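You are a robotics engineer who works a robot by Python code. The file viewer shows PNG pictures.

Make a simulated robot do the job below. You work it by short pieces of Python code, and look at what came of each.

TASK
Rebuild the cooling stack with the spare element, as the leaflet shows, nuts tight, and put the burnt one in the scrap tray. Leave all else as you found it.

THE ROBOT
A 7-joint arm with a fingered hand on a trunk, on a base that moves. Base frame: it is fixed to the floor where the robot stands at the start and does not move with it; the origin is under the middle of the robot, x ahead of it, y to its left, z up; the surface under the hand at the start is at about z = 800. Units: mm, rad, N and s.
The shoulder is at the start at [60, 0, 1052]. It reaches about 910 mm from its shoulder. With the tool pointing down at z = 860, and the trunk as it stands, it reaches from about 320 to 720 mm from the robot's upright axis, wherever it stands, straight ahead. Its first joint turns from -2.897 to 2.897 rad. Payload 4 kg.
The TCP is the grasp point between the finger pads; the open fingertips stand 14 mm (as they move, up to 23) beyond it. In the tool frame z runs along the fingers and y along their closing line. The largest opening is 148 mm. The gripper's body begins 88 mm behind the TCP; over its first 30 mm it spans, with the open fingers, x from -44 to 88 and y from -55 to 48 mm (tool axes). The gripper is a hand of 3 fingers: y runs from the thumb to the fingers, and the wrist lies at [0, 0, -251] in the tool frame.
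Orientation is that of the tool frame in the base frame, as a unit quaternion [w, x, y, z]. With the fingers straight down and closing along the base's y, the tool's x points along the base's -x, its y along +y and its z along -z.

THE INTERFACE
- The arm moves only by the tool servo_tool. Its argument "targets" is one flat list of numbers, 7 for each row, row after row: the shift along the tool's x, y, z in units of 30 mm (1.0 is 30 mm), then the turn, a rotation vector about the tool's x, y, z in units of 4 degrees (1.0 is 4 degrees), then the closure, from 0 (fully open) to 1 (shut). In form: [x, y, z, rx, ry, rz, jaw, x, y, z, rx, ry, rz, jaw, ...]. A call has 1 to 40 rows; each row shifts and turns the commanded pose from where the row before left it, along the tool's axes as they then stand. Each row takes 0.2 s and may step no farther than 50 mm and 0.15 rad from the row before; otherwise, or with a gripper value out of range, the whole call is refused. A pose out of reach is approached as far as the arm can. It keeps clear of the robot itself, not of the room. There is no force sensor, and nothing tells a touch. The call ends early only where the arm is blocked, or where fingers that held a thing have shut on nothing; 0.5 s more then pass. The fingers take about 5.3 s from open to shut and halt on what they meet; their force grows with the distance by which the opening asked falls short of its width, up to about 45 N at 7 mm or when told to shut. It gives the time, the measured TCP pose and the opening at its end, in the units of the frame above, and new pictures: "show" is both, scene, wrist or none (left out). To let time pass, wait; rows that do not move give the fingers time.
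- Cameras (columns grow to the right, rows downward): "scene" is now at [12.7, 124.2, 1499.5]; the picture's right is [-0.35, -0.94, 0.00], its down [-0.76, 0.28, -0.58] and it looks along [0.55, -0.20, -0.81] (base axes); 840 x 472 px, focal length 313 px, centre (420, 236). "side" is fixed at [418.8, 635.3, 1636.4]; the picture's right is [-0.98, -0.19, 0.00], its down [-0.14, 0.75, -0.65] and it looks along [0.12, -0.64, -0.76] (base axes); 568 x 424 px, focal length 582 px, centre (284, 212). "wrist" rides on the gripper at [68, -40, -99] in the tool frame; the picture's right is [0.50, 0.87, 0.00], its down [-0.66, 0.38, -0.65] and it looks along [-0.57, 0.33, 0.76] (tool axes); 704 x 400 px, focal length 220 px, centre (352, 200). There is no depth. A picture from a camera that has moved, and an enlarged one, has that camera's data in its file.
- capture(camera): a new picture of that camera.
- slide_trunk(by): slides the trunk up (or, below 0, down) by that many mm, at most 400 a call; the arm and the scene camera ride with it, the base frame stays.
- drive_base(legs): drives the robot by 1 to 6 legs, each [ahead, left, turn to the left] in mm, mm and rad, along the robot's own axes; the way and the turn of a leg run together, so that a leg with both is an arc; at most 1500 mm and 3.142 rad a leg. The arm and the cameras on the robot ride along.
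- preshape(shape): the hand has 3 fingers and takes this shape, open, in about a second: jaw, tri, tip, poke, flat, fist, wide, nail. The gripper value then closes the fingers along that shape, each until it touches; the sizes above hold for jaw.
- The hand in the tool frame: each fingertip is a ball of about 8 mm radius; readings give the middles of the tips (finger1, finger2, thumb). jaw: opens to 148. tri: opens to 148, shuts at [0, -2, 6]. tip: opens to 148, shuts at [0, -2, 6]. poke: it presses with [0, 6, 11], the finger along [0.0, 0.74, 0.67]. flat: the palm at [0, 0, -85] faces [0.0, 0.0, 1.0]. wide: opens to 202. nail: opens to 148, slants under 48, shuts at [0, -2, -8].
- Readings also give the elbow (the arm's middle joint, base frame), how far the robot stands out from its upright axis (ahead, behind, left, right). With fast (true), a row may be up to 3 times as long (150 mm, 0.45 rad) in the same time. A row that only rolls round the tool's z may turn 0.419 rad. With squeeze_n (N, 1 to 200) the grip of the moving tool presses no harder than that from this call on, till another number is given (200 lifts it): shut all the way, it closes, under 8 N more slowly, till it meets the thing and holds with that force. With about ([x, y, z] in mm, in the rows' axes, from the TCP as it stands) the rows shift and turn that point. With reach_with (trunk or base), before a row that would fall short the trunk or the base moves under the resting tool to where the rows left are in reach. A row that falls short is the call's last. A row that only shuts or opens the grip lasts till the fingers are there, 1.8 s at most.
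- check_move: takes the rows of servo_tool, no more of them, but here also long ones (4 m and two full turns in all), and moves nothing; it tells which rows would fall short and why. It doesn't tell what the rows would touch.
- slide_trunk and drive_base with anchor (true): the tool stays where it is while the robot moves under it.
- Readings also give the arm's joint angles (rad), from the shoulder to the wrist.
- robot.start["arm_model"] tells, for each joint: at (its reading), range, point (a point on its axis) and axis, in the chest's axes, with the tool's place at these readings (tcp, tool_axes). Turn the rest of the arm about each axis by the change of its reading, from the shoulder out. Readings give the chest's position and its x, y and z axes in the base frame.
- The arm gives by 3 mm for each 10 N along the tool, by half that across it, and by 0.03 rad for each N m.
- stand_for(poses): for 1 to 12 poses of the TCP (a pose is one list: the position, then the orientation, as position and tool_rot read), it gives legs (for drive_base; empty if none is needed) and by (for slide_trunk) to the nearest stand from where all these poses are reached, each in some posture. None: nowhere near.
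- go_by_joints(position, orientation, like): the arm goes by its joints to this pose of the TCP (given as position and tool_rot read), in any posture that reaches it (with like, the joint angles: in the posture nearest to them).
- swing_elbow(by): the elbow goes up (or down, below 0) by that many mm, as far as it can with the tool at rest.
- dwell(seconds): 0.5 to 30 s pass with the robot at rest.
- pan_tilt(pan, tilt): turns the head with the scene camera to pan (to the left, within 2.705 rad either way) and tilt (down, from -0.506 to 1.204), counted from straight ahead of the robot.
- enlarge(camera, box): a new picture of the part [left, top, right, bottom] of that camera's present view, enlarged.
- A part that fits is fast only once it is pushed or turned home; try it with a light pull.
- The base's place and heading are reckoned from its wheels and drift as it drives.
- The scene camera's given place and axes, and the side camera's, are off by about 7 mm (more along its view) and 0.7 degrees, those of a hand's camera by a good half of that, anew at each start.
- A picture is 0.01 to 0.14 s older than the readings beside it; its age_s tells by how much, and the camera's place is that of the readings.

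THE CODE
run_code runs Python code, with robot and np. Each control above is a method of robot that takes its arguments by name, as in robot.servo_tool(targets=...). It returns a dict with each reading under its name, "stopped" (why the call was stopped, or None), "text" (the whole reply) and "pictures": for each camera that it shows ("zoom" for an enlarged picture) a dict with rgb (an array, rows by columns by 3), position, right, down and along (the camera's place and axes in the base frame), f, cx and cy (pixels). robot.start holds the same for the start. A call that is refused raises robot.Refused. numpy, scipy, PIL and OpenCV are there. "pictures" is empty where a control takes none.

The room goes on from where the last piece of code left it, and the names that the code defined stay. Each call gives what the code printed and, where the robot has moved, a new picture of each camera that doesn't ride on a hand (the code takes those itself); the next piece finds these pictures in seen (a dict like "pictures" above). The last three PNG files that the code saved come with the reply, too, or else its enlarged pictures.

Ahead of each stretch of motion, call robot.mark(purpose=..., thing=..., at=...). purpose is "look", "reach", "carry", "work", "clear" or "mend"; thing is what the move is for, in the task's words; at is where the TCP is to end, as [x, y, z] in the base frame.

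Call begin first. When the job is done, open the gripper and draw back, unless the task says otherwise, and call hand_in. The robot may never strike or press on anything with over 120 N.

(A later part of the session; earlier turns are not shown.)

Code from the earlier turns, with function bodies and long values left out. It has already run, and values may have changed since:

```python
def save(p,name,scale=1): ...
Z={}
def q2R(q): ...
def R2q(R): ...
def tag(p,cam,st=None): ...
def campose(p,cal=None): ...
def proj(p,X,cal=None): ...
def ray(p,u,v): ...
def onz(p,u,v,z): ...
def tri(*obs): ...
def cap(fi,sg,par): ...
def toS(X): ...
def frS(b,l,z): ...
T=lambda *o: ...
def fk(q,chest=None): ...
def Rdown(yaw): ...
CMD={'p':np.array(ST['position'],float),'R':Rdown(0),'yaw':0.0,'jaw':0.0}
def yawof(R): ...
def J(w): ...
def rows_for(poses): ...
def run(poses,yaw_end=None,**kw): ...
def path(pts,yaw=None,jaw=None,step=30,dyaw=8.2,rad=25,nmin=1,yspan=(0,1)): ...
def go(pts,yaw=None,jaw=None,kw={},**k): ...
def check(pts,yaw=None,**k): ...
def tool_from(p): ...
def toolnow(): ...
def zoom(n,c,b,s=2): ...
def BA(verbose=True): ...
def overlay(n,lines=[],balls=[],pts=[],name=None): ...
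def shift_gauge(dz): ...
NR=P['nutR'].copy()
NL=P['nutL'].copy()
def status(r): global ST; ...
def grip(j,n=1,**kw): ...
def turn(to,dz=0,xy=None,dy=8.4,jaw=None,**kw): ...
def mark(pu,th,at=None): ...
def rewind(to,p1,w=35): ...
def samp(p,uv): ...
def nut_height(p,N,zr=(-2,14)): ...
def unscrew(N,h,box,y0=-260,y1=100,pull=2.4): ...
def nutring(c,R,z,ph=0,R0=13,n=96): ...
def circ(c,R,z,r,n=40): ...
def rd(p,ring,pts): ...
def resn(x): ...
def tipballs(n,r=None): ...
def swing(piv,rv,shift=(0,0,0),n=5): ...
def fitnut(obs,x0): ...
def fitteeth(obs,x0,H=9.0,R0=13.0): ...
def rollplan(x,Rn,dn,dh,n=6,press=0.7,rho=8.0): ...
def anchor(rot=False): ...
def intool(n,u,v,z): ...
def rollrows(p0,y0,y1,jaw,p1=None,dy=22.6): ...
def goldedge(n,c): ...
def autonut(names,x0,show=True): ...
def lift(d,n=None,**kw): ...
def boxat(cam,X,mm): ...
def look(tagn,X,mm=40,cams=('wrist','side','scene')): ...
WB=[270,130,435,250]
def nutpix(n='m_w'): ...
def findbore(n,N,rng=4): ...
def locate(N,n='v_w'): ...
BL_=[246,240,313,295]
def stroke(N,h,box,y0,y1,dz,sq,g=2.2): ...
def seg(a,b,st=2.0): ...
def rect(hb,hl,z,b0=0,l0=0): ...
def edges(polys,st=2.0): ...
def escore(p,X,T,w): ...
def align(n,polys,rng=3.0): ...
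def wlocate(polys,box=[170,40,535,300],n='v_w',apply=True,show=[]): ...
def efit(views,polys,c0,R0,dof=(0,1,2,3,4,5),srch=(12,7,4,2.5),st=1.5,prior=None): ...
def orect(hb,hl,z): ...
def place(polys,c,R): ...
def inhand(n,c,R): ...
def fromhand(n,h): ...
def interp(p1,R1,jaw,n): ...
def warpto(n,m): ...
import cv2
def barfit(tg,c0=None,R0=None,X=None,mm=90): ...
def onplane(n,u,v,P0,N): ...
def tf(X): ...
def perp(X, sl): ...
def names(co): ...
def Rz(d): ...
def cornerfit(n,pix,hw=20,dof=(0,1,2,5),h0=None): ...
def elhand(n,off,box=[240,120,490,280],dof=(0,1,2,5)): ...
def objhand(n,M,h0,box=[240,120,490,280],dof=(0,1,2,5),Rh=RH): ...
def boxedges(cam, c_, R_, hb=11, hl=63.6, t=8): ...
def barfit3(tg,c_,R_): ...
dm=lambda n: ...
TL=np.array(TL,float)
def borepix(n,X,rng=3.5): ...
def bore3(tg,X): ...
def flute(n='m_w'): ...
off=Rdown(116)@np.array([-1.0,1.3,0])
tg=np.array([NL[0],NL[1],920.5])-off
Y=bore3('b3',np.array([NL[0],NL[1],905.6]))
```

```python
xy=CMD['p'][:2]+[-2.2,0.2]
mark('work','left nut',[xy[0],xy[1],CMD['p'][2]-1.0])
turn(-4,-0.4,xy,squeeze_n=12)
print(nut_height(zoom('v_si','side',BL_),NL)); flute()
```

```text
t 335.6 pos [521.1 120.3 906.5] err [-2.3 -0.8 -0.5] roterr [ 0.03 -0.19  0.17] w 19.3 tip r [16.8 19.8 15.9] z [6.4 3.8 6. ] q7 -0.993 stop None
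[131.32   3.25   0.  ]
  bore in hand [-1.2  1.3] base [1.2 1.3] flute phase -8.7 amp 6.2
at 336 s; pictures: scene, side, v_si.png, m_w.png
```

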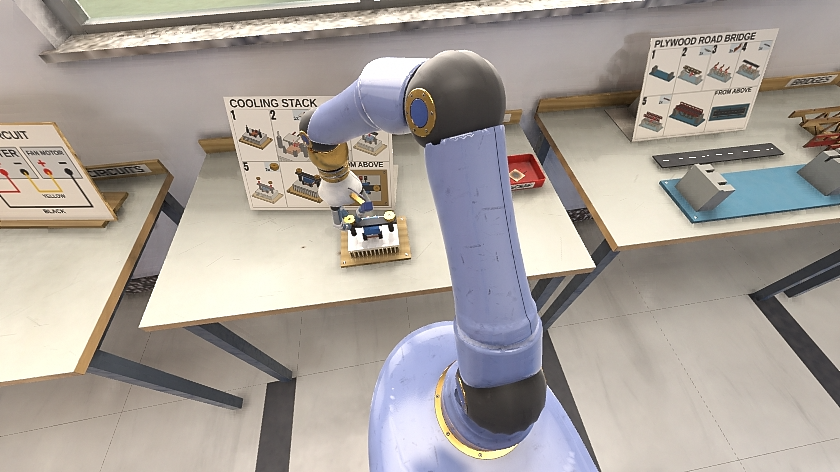

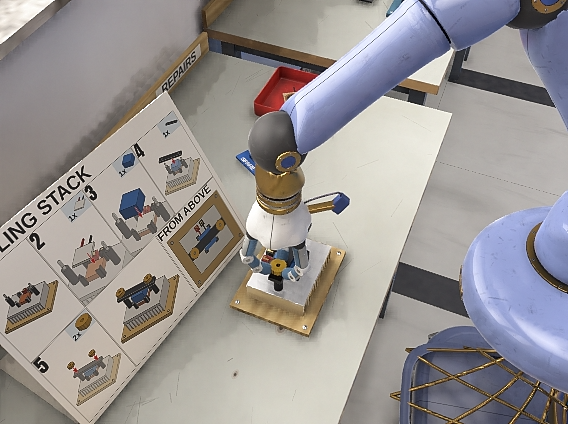

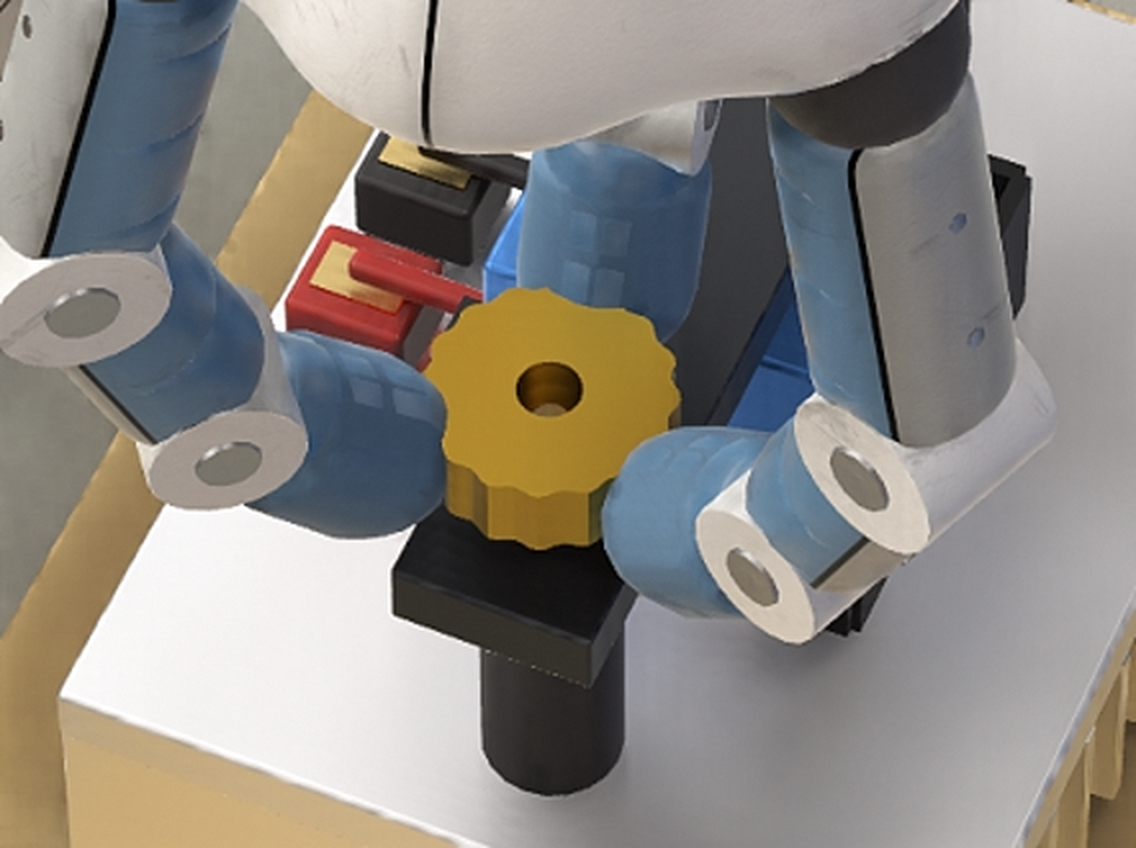

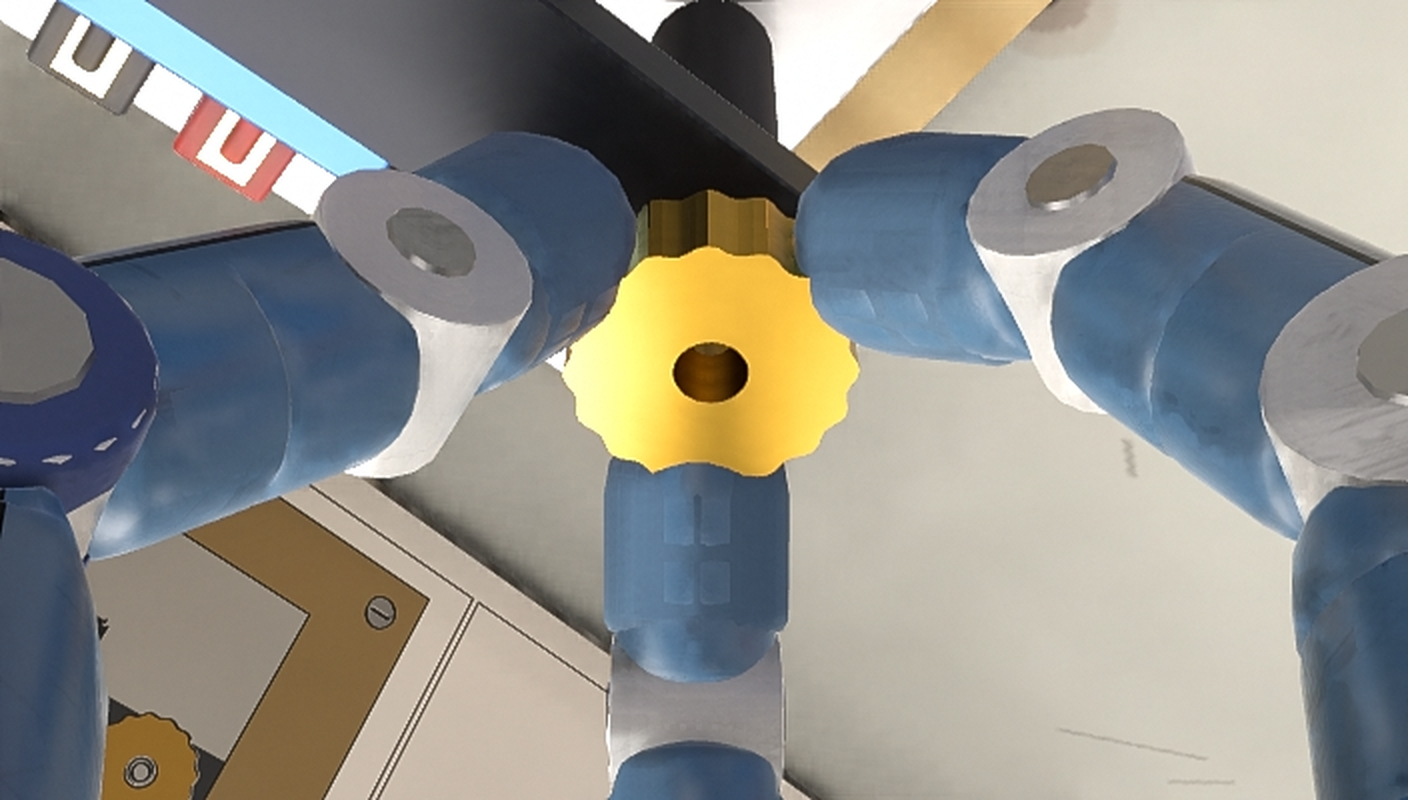

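```python
p0=CMD['p'].copy(); p1=p0+[0.2,0.2,-0.7]
run(rollrows(p0,-4,-252,CMD['jaw'],p1),-252)
print(nut_height(zoom('v_si','side',BL_),NL)); flute()
```

```text
t 338.2 pos [525.3 120.2 906.4] err [ 1.7 -1.1  0.1] roterr [ 0.35 -0.33  0.03] w 19.2 tip r [16.9 18.1 15.9] z [6.3 5.2 6. ] q7 2.847 stop None
[134.06   2.5    0.  ]
  bore in hand [-1.6  1.6] base [-2.   1.1] flute phase 10.2 amp 5.9
at 338 s; pictures: scene, side, v_si.png, m_w.png
```

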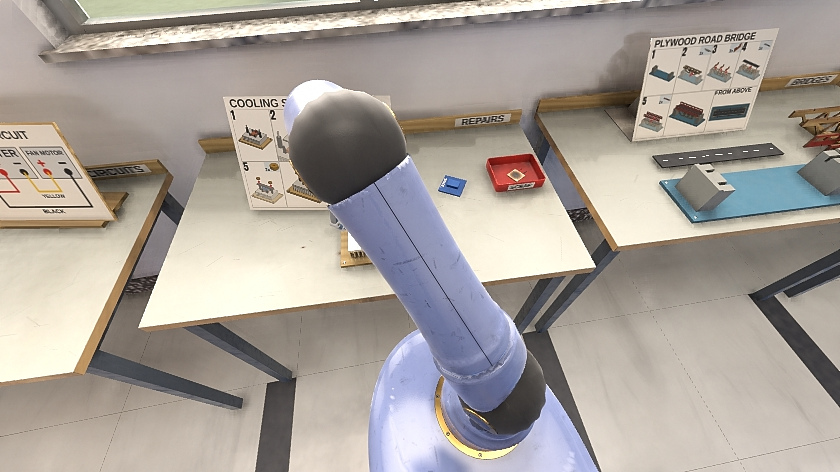

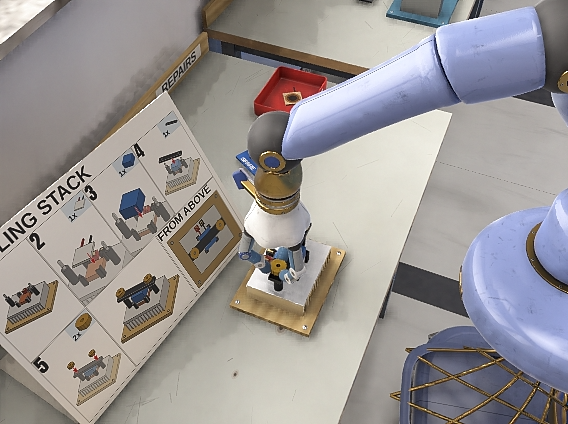

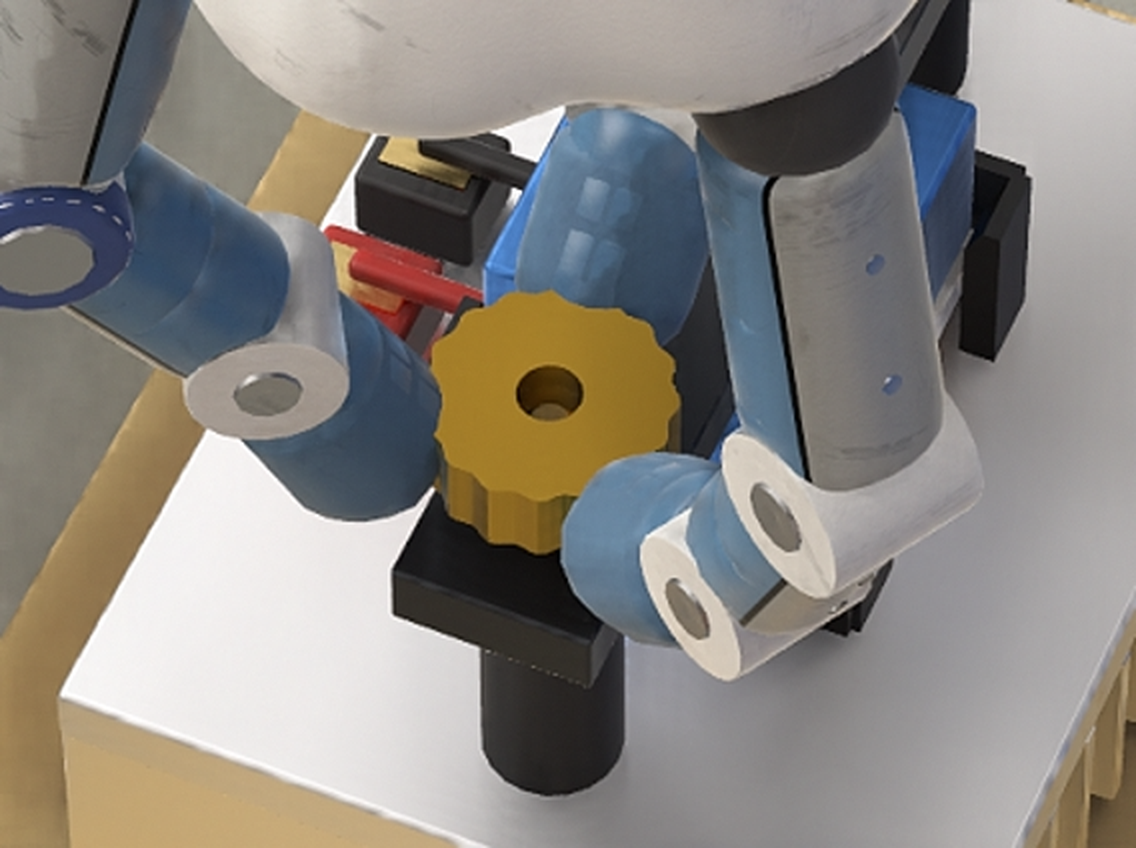

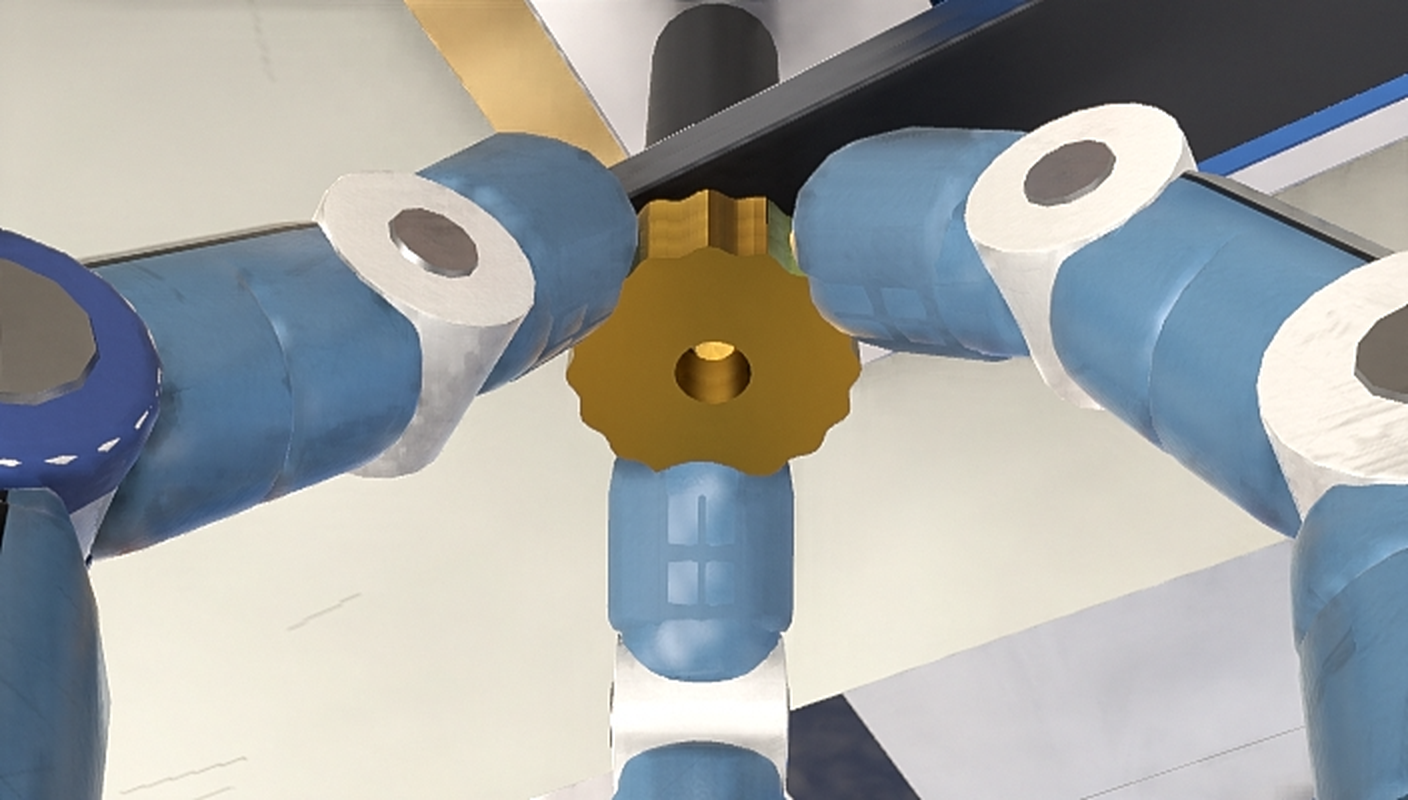

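```python
mark('work','left nut',NL+[0,0,2.4+0.5])
h=stroke(NL,2.5,BL_,120,-252,-1,14,g=2.3)
if 1.2<h<1.8:
    h=stroke(NL,1.5,BL_,120,-252,-1,14,g=2.5)
flute()
```

```text
t 343.1 pos [523.2 123.3 905.4] err [-0.3  1.7 -1.3] roterr [ 0.07 -0.13  0.52] w 34.3 tip r [25.8 25.  26.7] z [5.6 6.9 5.9] q7 -2.889 stop None
  seen: score 120 hand [522.9 122.2 906.2] corr [-0.6  0.6 -0.4]
t 344.7 pos [525.  120.7 906.7] err [ 1.5 -0.9  0. ] roterr [ 0.08 -0.06  0.07] w 19.6 tip r [16.2 18.2 17.6] z [4.9 5.8 5.7] q7 -2.885 stop None
t 348.7 pos [525.9 121.6 904.9] err [ 2.4 -0.  -0.7] roterr [ 0.05 -0.31 -0.23] w 19.6 tip r [16.1 19.5 15.4] z [4.1 5.6 5.5] q7 2.85 stop None
height [128.64   1.4    0.  ]
t 353.6 pos [524.3 122.5 905.4] err [ 0.8  0.9 -0.5] roterr [-0.03 -0.09  0.43] w 34.0 tip r [25.9 25.9 25.7] z [5.9 5.7 5.8] q7 -2.878 stop None
  seen: score 116 hand [524.2 121.5 905.2] corr [ 0.7 -0.1 -0.7]
t 354.4 pos [522.5 121.8 906.3] err [-1.   0.2  0.4] roterr [-0.02 -0.    0.28] w 20.7 tip r [18.2 19.9 20.4] z [7.9 7.  6.2] q7 -2.875 stop None
t 358.3 pos [523.2 121.7 905.2] err [-0.3  0.1  0.4] roterr [ 0.15 -0.2  -0.01] w 19.0 tip r [17.8 17.9 16.7] z [6.6 6.1 5.7] q7 2.843 stop None
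height [124.23   0.4    0.  ]
  bore in hand [ 0.6 -0. ] base [ 0.2 -0.6] flute phase 9.1 amp 8.0
at 358 s; pictures: scene, side, v_w.png, v_si.png, m_w.png
```

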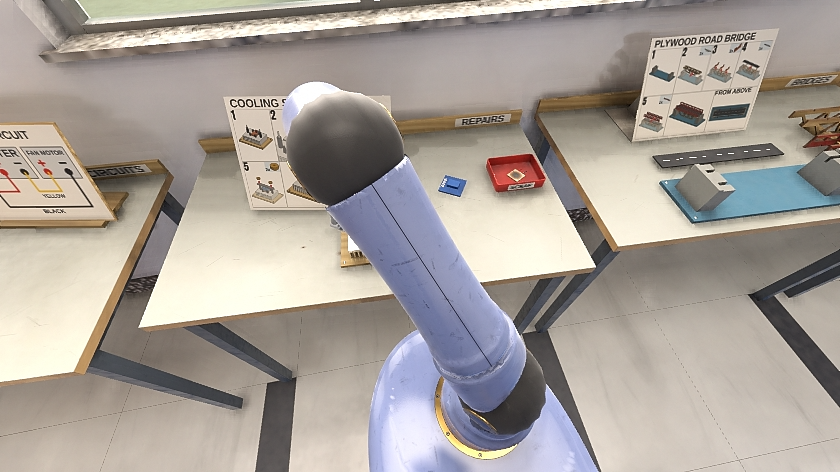

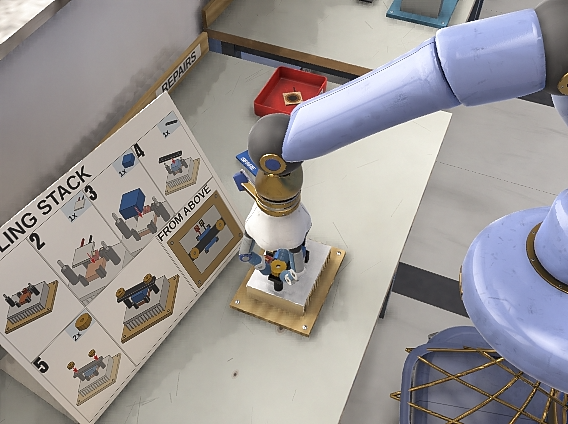

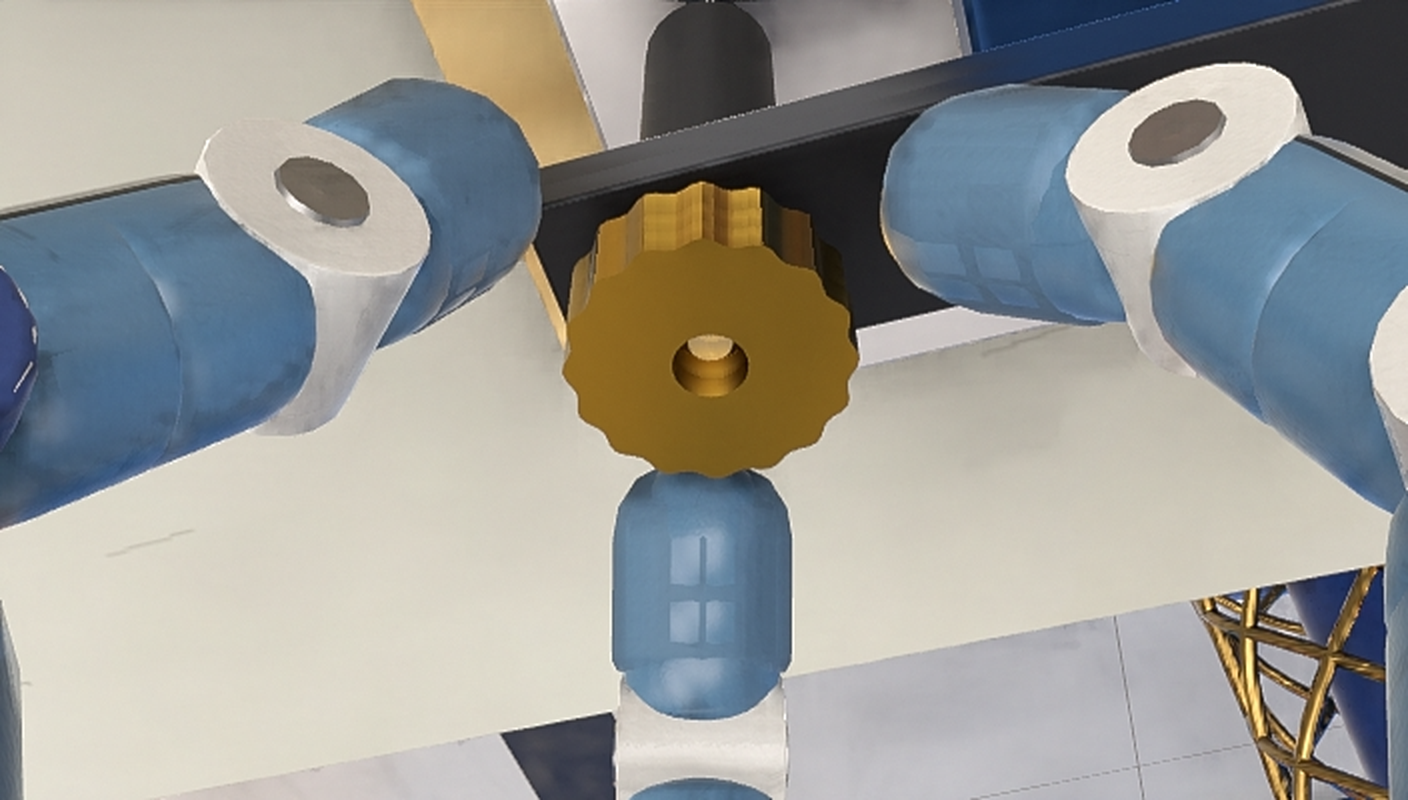

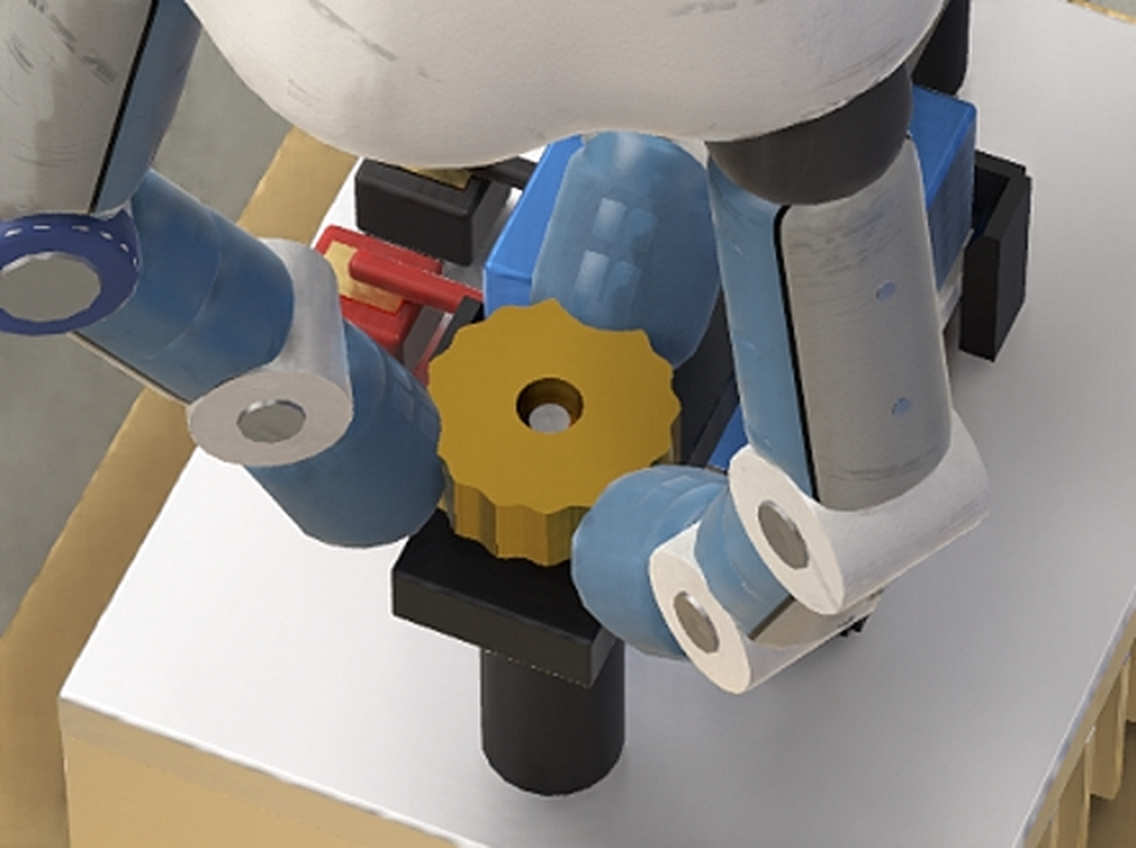

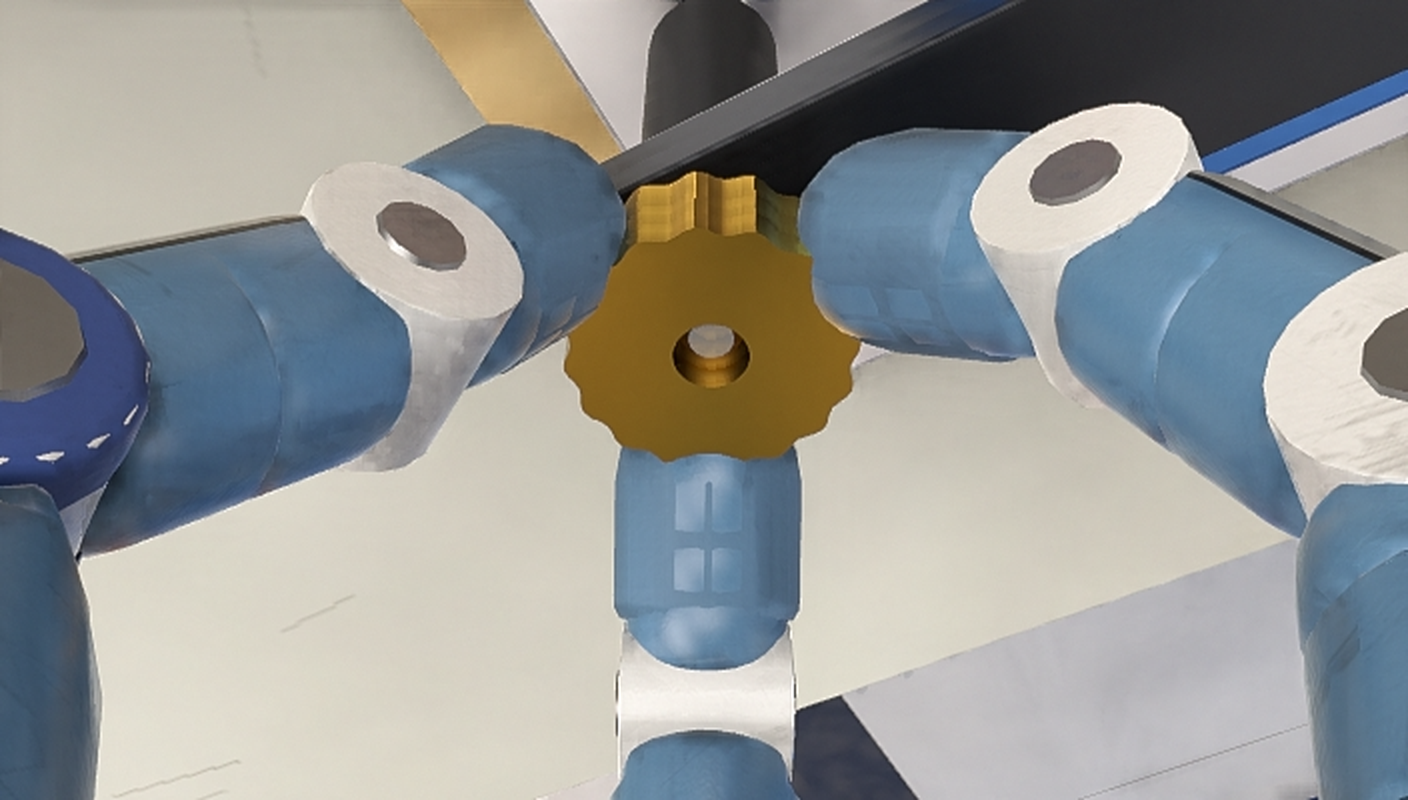

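```python
def phase(n='m_w',take=True):
    """flute phase relative to the hand, from the top rim (far and near free sectors)"""
    q=zoom(n,'wrist',WB) if take else Z[n]
    X=q['tcp']-[0,0,2.3]; uv,sc=borepix(n,X); X=onz(n,*uv,X[2])
    a=np.linspace(0,2*np.pi,720,endpoint=False); ring=np.stack([np.cos(a),np.sin(a),0*a],1)@q['Rt'].T
    best=(-1,0,0)
    for s in (0.985,1.0,1.015):
        for ph in np.arange(0,22.5,0.5):
            r=s*(12.5+0.55-0.87*np.abs(np.sin(8*(a-np.radians(ph)))))[:,None]
            o=samp(q,proj(q,X+(r+0.2)*ring)); i=samp(q,proj(q,X+(r-0.2)*ring)); v=np.minimum(np.abs(o-i).sum(1),100).mean()
            if v>best[0]: best=(v,ph,s)
    return best[1],round(best[0]),best[2]
print('before',phase('m_w',False))
tg=NL+[0,0,3.2]
mark('work','left nut',NL+[0,0,2.4])
rewind(120,tg); locate(NL+[0,0,0.8])
run([(tg,CMD['R'],1),(tg,CMD['R'],1)],squeeze_n=25); print('grip',phase())
run(rollrows(tg,120,-128,1,tg+[0,0,-0.6]),-128); print(phase(),nut_height(zoom('v_si','side',BL_),NL))
```

```text
before (np.float64(11.5), 44, 1.015)
t 363.2 pos [523.5 121.7 905.4] err [0.  0.1 0.3] roterr [-0.17 -0.06  0.57] w 34.2 tip r [24.5 25.8 25.1] z [6.  6.3 6.1] q7 -2.875 stop None
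  seen: score 110 hand [523.5 121.2 905.1] corr [-0.  -0.4  0. ]
t 364.6 pos [523.1 120.9 903.1] err [-0.4 -0.7 -2. ] roterr [-0.04 -0.14  0.23] w 19.5 tip r [17.4 17.7 16.9] z [5.2 5.9 5.8] q7 -2.869 stop None
grip (np.float64(20.5), 43, 1.0)
t 367.2 pos [523.9 122.  902.8] err [ 0.4  0.4 -1.7] roterr [ 0.22 -0.   -0.1 ] w 19.6 tip r [16.1 17.3 16.9] z [5.2 5.2 5.8] q7 0.916 stop None
(np.float64(18.0), 41, 1.015) [126.84  -0.3    0.  ]
at 367 s; pictures: scene, side, v_w.png, m_w.png, v_si.png
```

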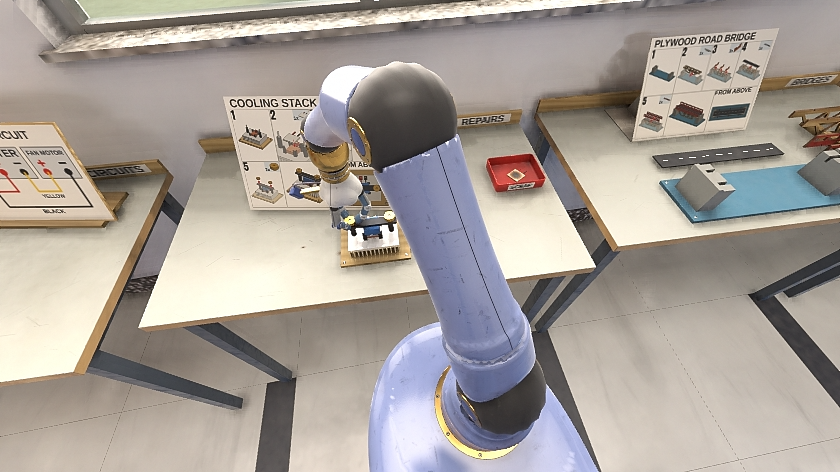

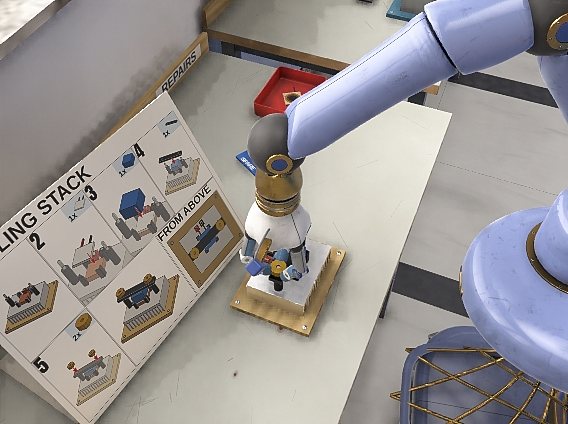

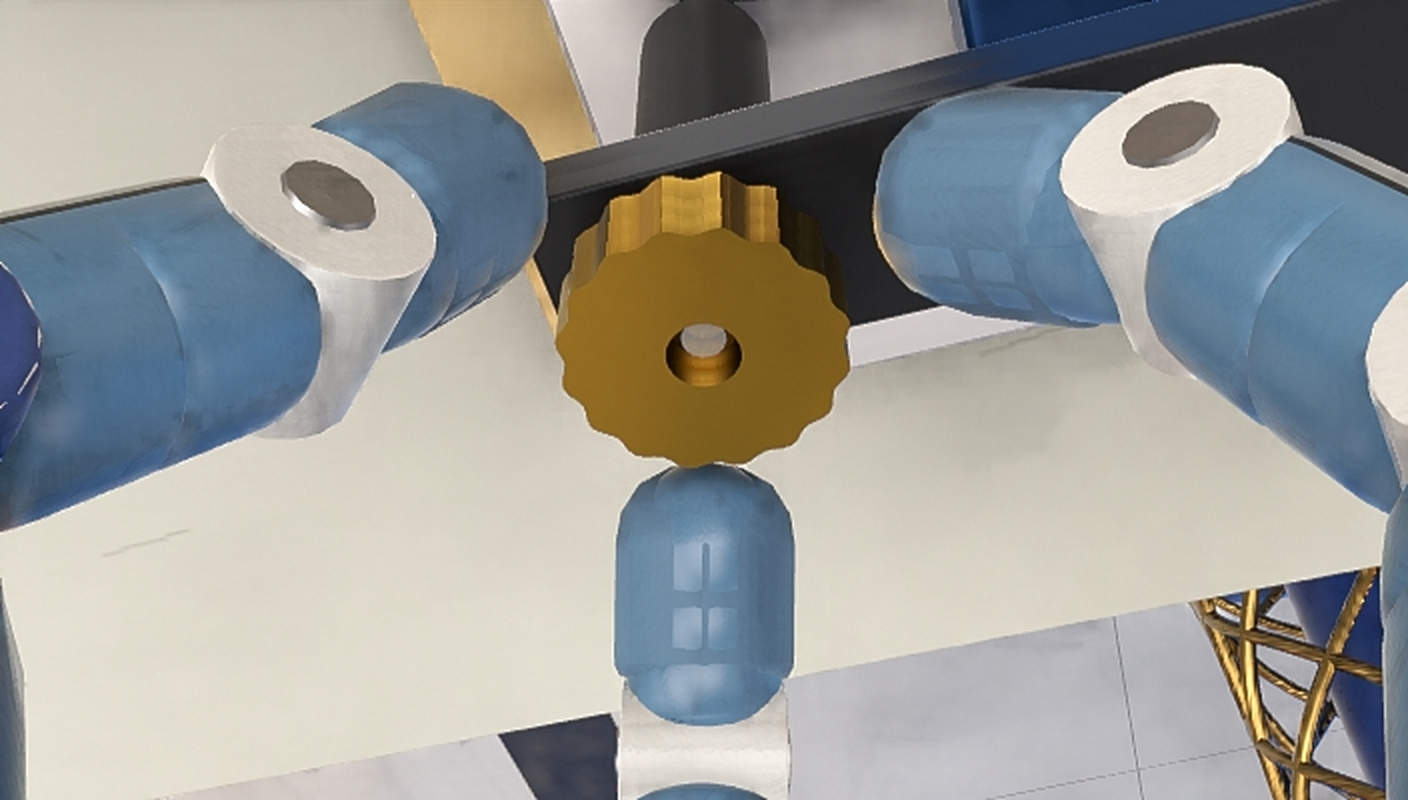

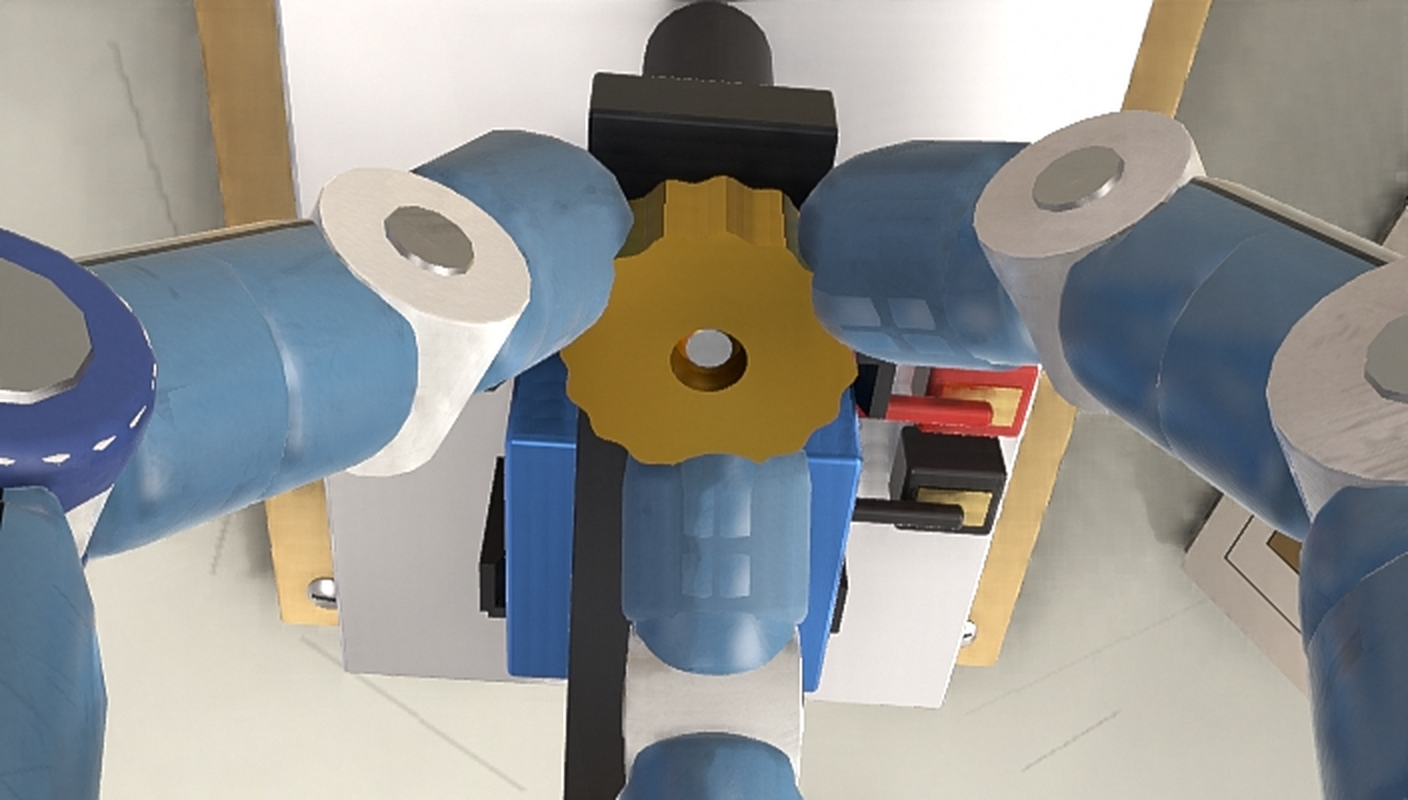

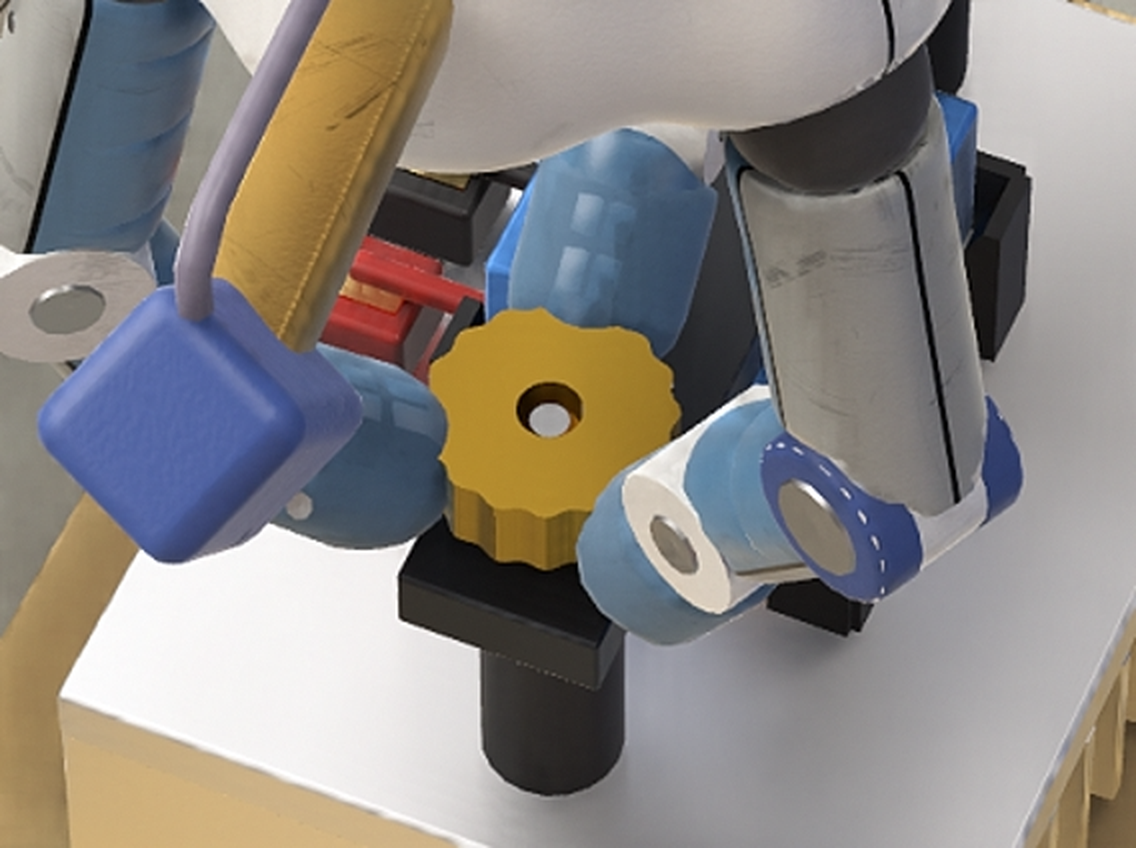

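```python
def tighten(ymin,first=32,st=16,need=20):
    ph=phase()[0]; tot=0; d=first
    while CMD['yaw']-d>=ymin:
        turn(CMD['yaw']-d); q=phase(); lag=(ph-q[0]+3.0)%22.5-3.0; ph=q[0]; tot+=lag
        print('   yaw',CMD['yaw'],'phase',q,'lag',lag,'total',tot); d=st
        if tot>=need: break
    return tot
tighten(-252,first=40)
print(nut_height(zoom('v_si','side',BL_),NL))
```

```text
t 368.8 pos [522.7 123.2 903.8] err [-0.8  1.6 -0.7] roterr [ 0.22 -0.13  0.1 ] w 19.6 tip r [17.8 17.3 16.9] z [5.3 5.2 5.8] q7 1.548 stop None
   yaw -168 phase (np.float64(18.0), 37, 1.015) lag 0.5 total 0.5
t 369.6 pos [523.5 122.2 903.4] err [-0.   0.6 -1.1] roterr [-0.07 -0.23 -0.04] w 19.6 tip r [17.8 17.3 16.9] z [5.3 5.2 5.8] q7 1.803 stop None
   yaw -184 phase (np.float64(18.5), 34, 1.015) lag -0.5 total 0.0
t 370.4 pos [522.9 122.1 903.3] err [-0.6  0.5 -1.2] roterr [ 0.37 -0.18  0.33] w 19.6 tip r [17.8 17.3 16.9] z [5.3 5.2 5.8] q7 2.035 stop None
   yaw -200 phase (np.float64(20.0), 42, 1.015) lag -1.5 total -1.5
t 371.1 pos [521.6 121.  902.6] err [-1.9 -0.6 -1.9] roterr [ 0.27 -0.11  0.35] w 19.6 tip r [17.8 17.3 16.9] z [5.3 5.2 5.8] q7 2.283 stop None
   yaw -216 phase (np.float64(20.0), 49, 1.015) lag 0.0 total -1.5
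t 371.8 pos [522.5 120.7 903. ] err [-1.  -0.9 -1.5] roterr [ 0.26 -0.23  0.15] w 19.6 tip r [17.7 17.3 16.9] z [4.9 5.2 5.8] q7 2.534 stop None
   yaw -232 phase (np.float64(18.0), 46, 1.015) lag 2.0 total 0.5
t 372.5 pos [522.3 121.7 903.2] err [-1.2  0.1 -1.3] roterr [ 0.14 -0.28  0.28] w 19.9 tip r [18.2 17.3 16.9] z [5.  5.2 5.8] q7 2.78 stop None
   yaw -248 phase (np.float64(12.5), 54, 1.015) lag 5.5 total 6.0
[118.82  -0.6    0.  ]
at 372 s; pictures: scene, side, m_w.png, v_si.png
```

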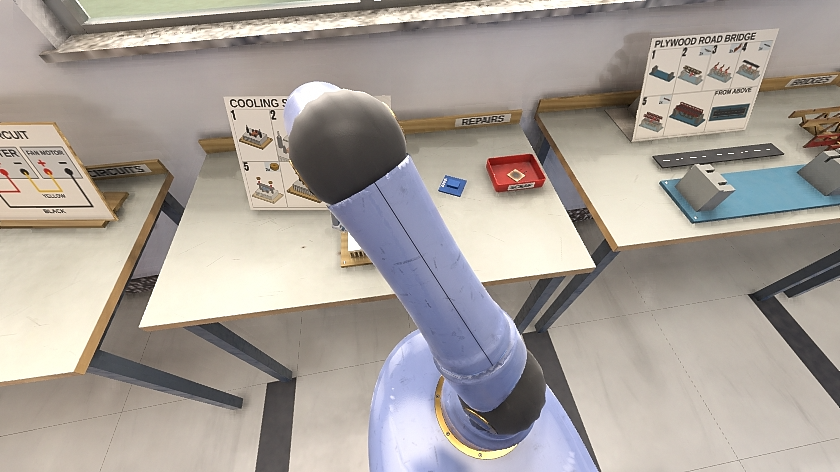

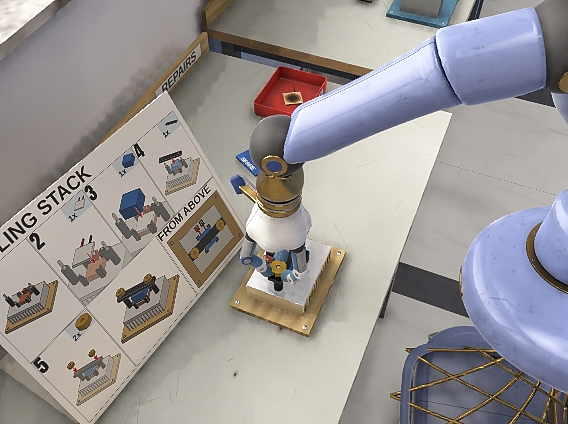

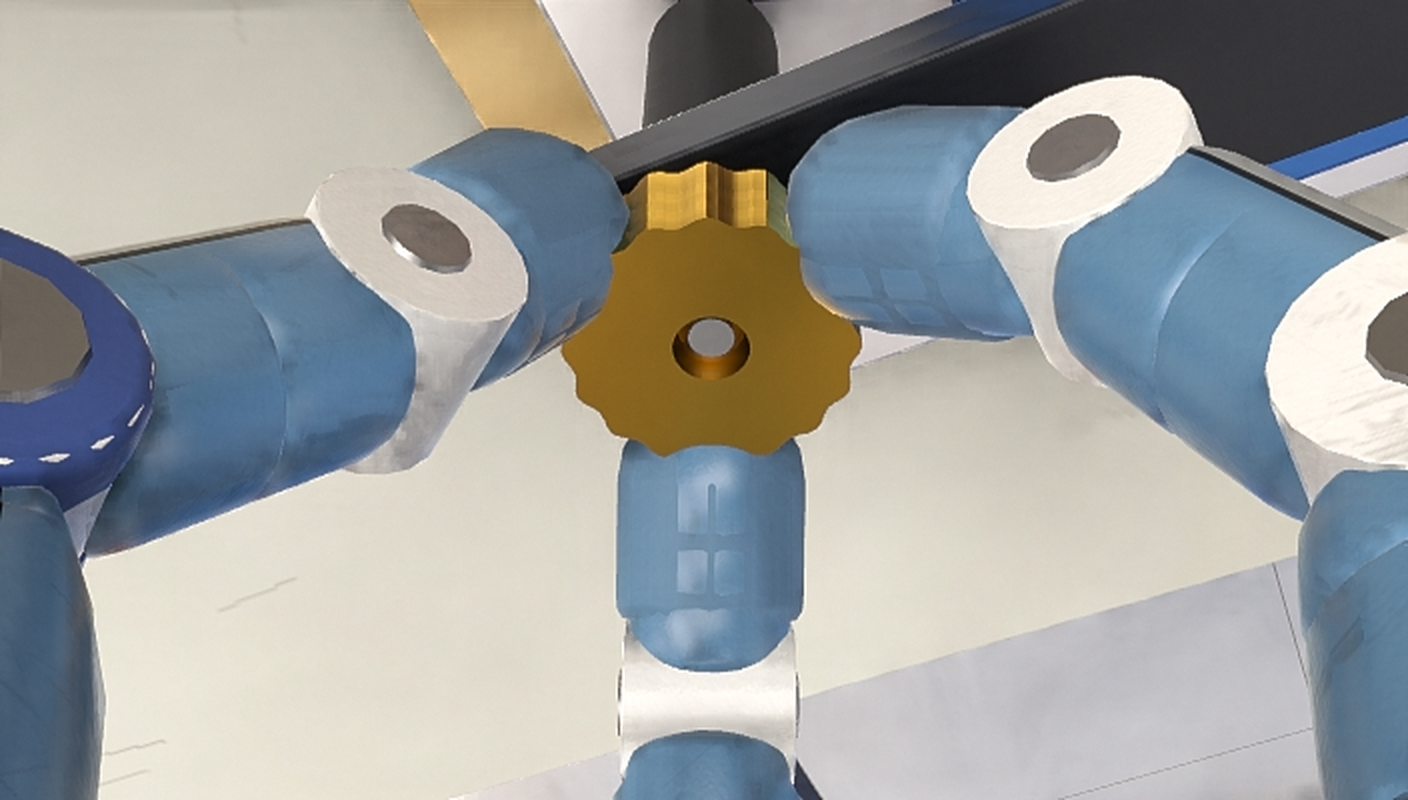

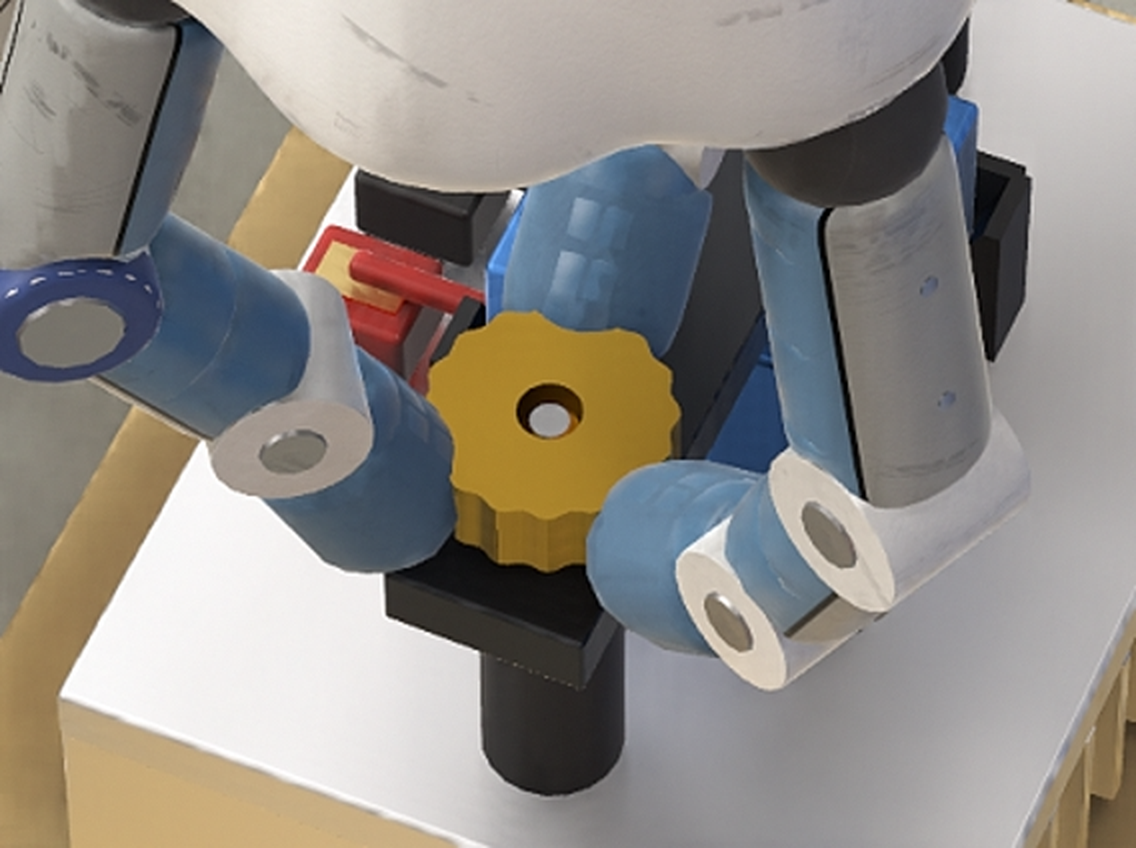

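```python
q=Z['v_si']
for k,v in Z.items():
    if np.allclose(v['position'],q['position'],atol=1) and v['f']>3000:
        u=proj(v,NL[None])[0]; w=proj(v,NR[None])[0]; H,W=v['rgb'].shape[:2]
        if (0<u[0]<W and 0<u[1]<H) or (0<w[0]<W and 0<w[1]<H): print(k,round(v['f']),u.round(),w.round(),v.get('t'),np.round(v.get('tcp',0)))
print(list(q.keys()))
```

```text
nut_si 6174 [532. 350.] [1030. -588.] None [ 359.  -71. 1071.]
f_si 6675 [  13. 1340.] [552. 326.] None [503.  27. 923.]
g_si 6675 [  13. 1340.] [552. 326.] None [507.  23. 923.]
h_si 6675 [  13. 1340.] [552. 326.] None [507.  22. 921.]
i_si 6675 [  13. 1340.] [552. 326.] None [508.  19. 921.]
v_si 4490 [549. 408.] [ 912. -274.] None [522. 122. 903.]
['position', 'right', 'down', 'along', 'f', 'cx', 'cy', 'age_s', 'rgb', 's', 'cam', 'tcp', 'Rt', 'tips']
at 372 s; pictures: none, as the robot has not moved
```

```python
v=Z['nut_si']; s=v['f']/582; H,W=v['rgb'].shape[:2]
l=284-v['cx']/s; t=212-v['cy']/s; print(l,t,l+W/s,t+H/s,v['s'])
from PIL import Image
zoom('nn_si','side',[round(l),round(t),round(l+W/s),round(t+H/s)])
print(nut_height('nut_si',NL),nut_height('nn_si',NL),Z['nn_si']['f'],proj(Z['nn_si'],NL[None]))
def crop(n,N,r=220,k=1.6):
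    u=proj(Z[n],N[None])[0]; M=np.array([[k,0,-k*(u[0]-r)],[0,k,-k*(u[1]-r)]]); return cv2.warpAffine(Z[n]['rgb'],M,(int(2*r*k),int(2.6*r*k)),flags=cv2.INTER_CUBIC)
Image.fromarray(np.hstack([crop('nut_si',NL),crop('nn_si',NL)])).save('cmp.png')
```

```text
253.2319852286163 249.96984175831295 306.7743638748967 289.93809624074765 2
[128.75  -0.45   0.  ] [124.1   -0.55   0.  ] 6126.7 [[532.222 350.09 ]]
at 372 s; pictures: nn_si.png, cmp.png
```

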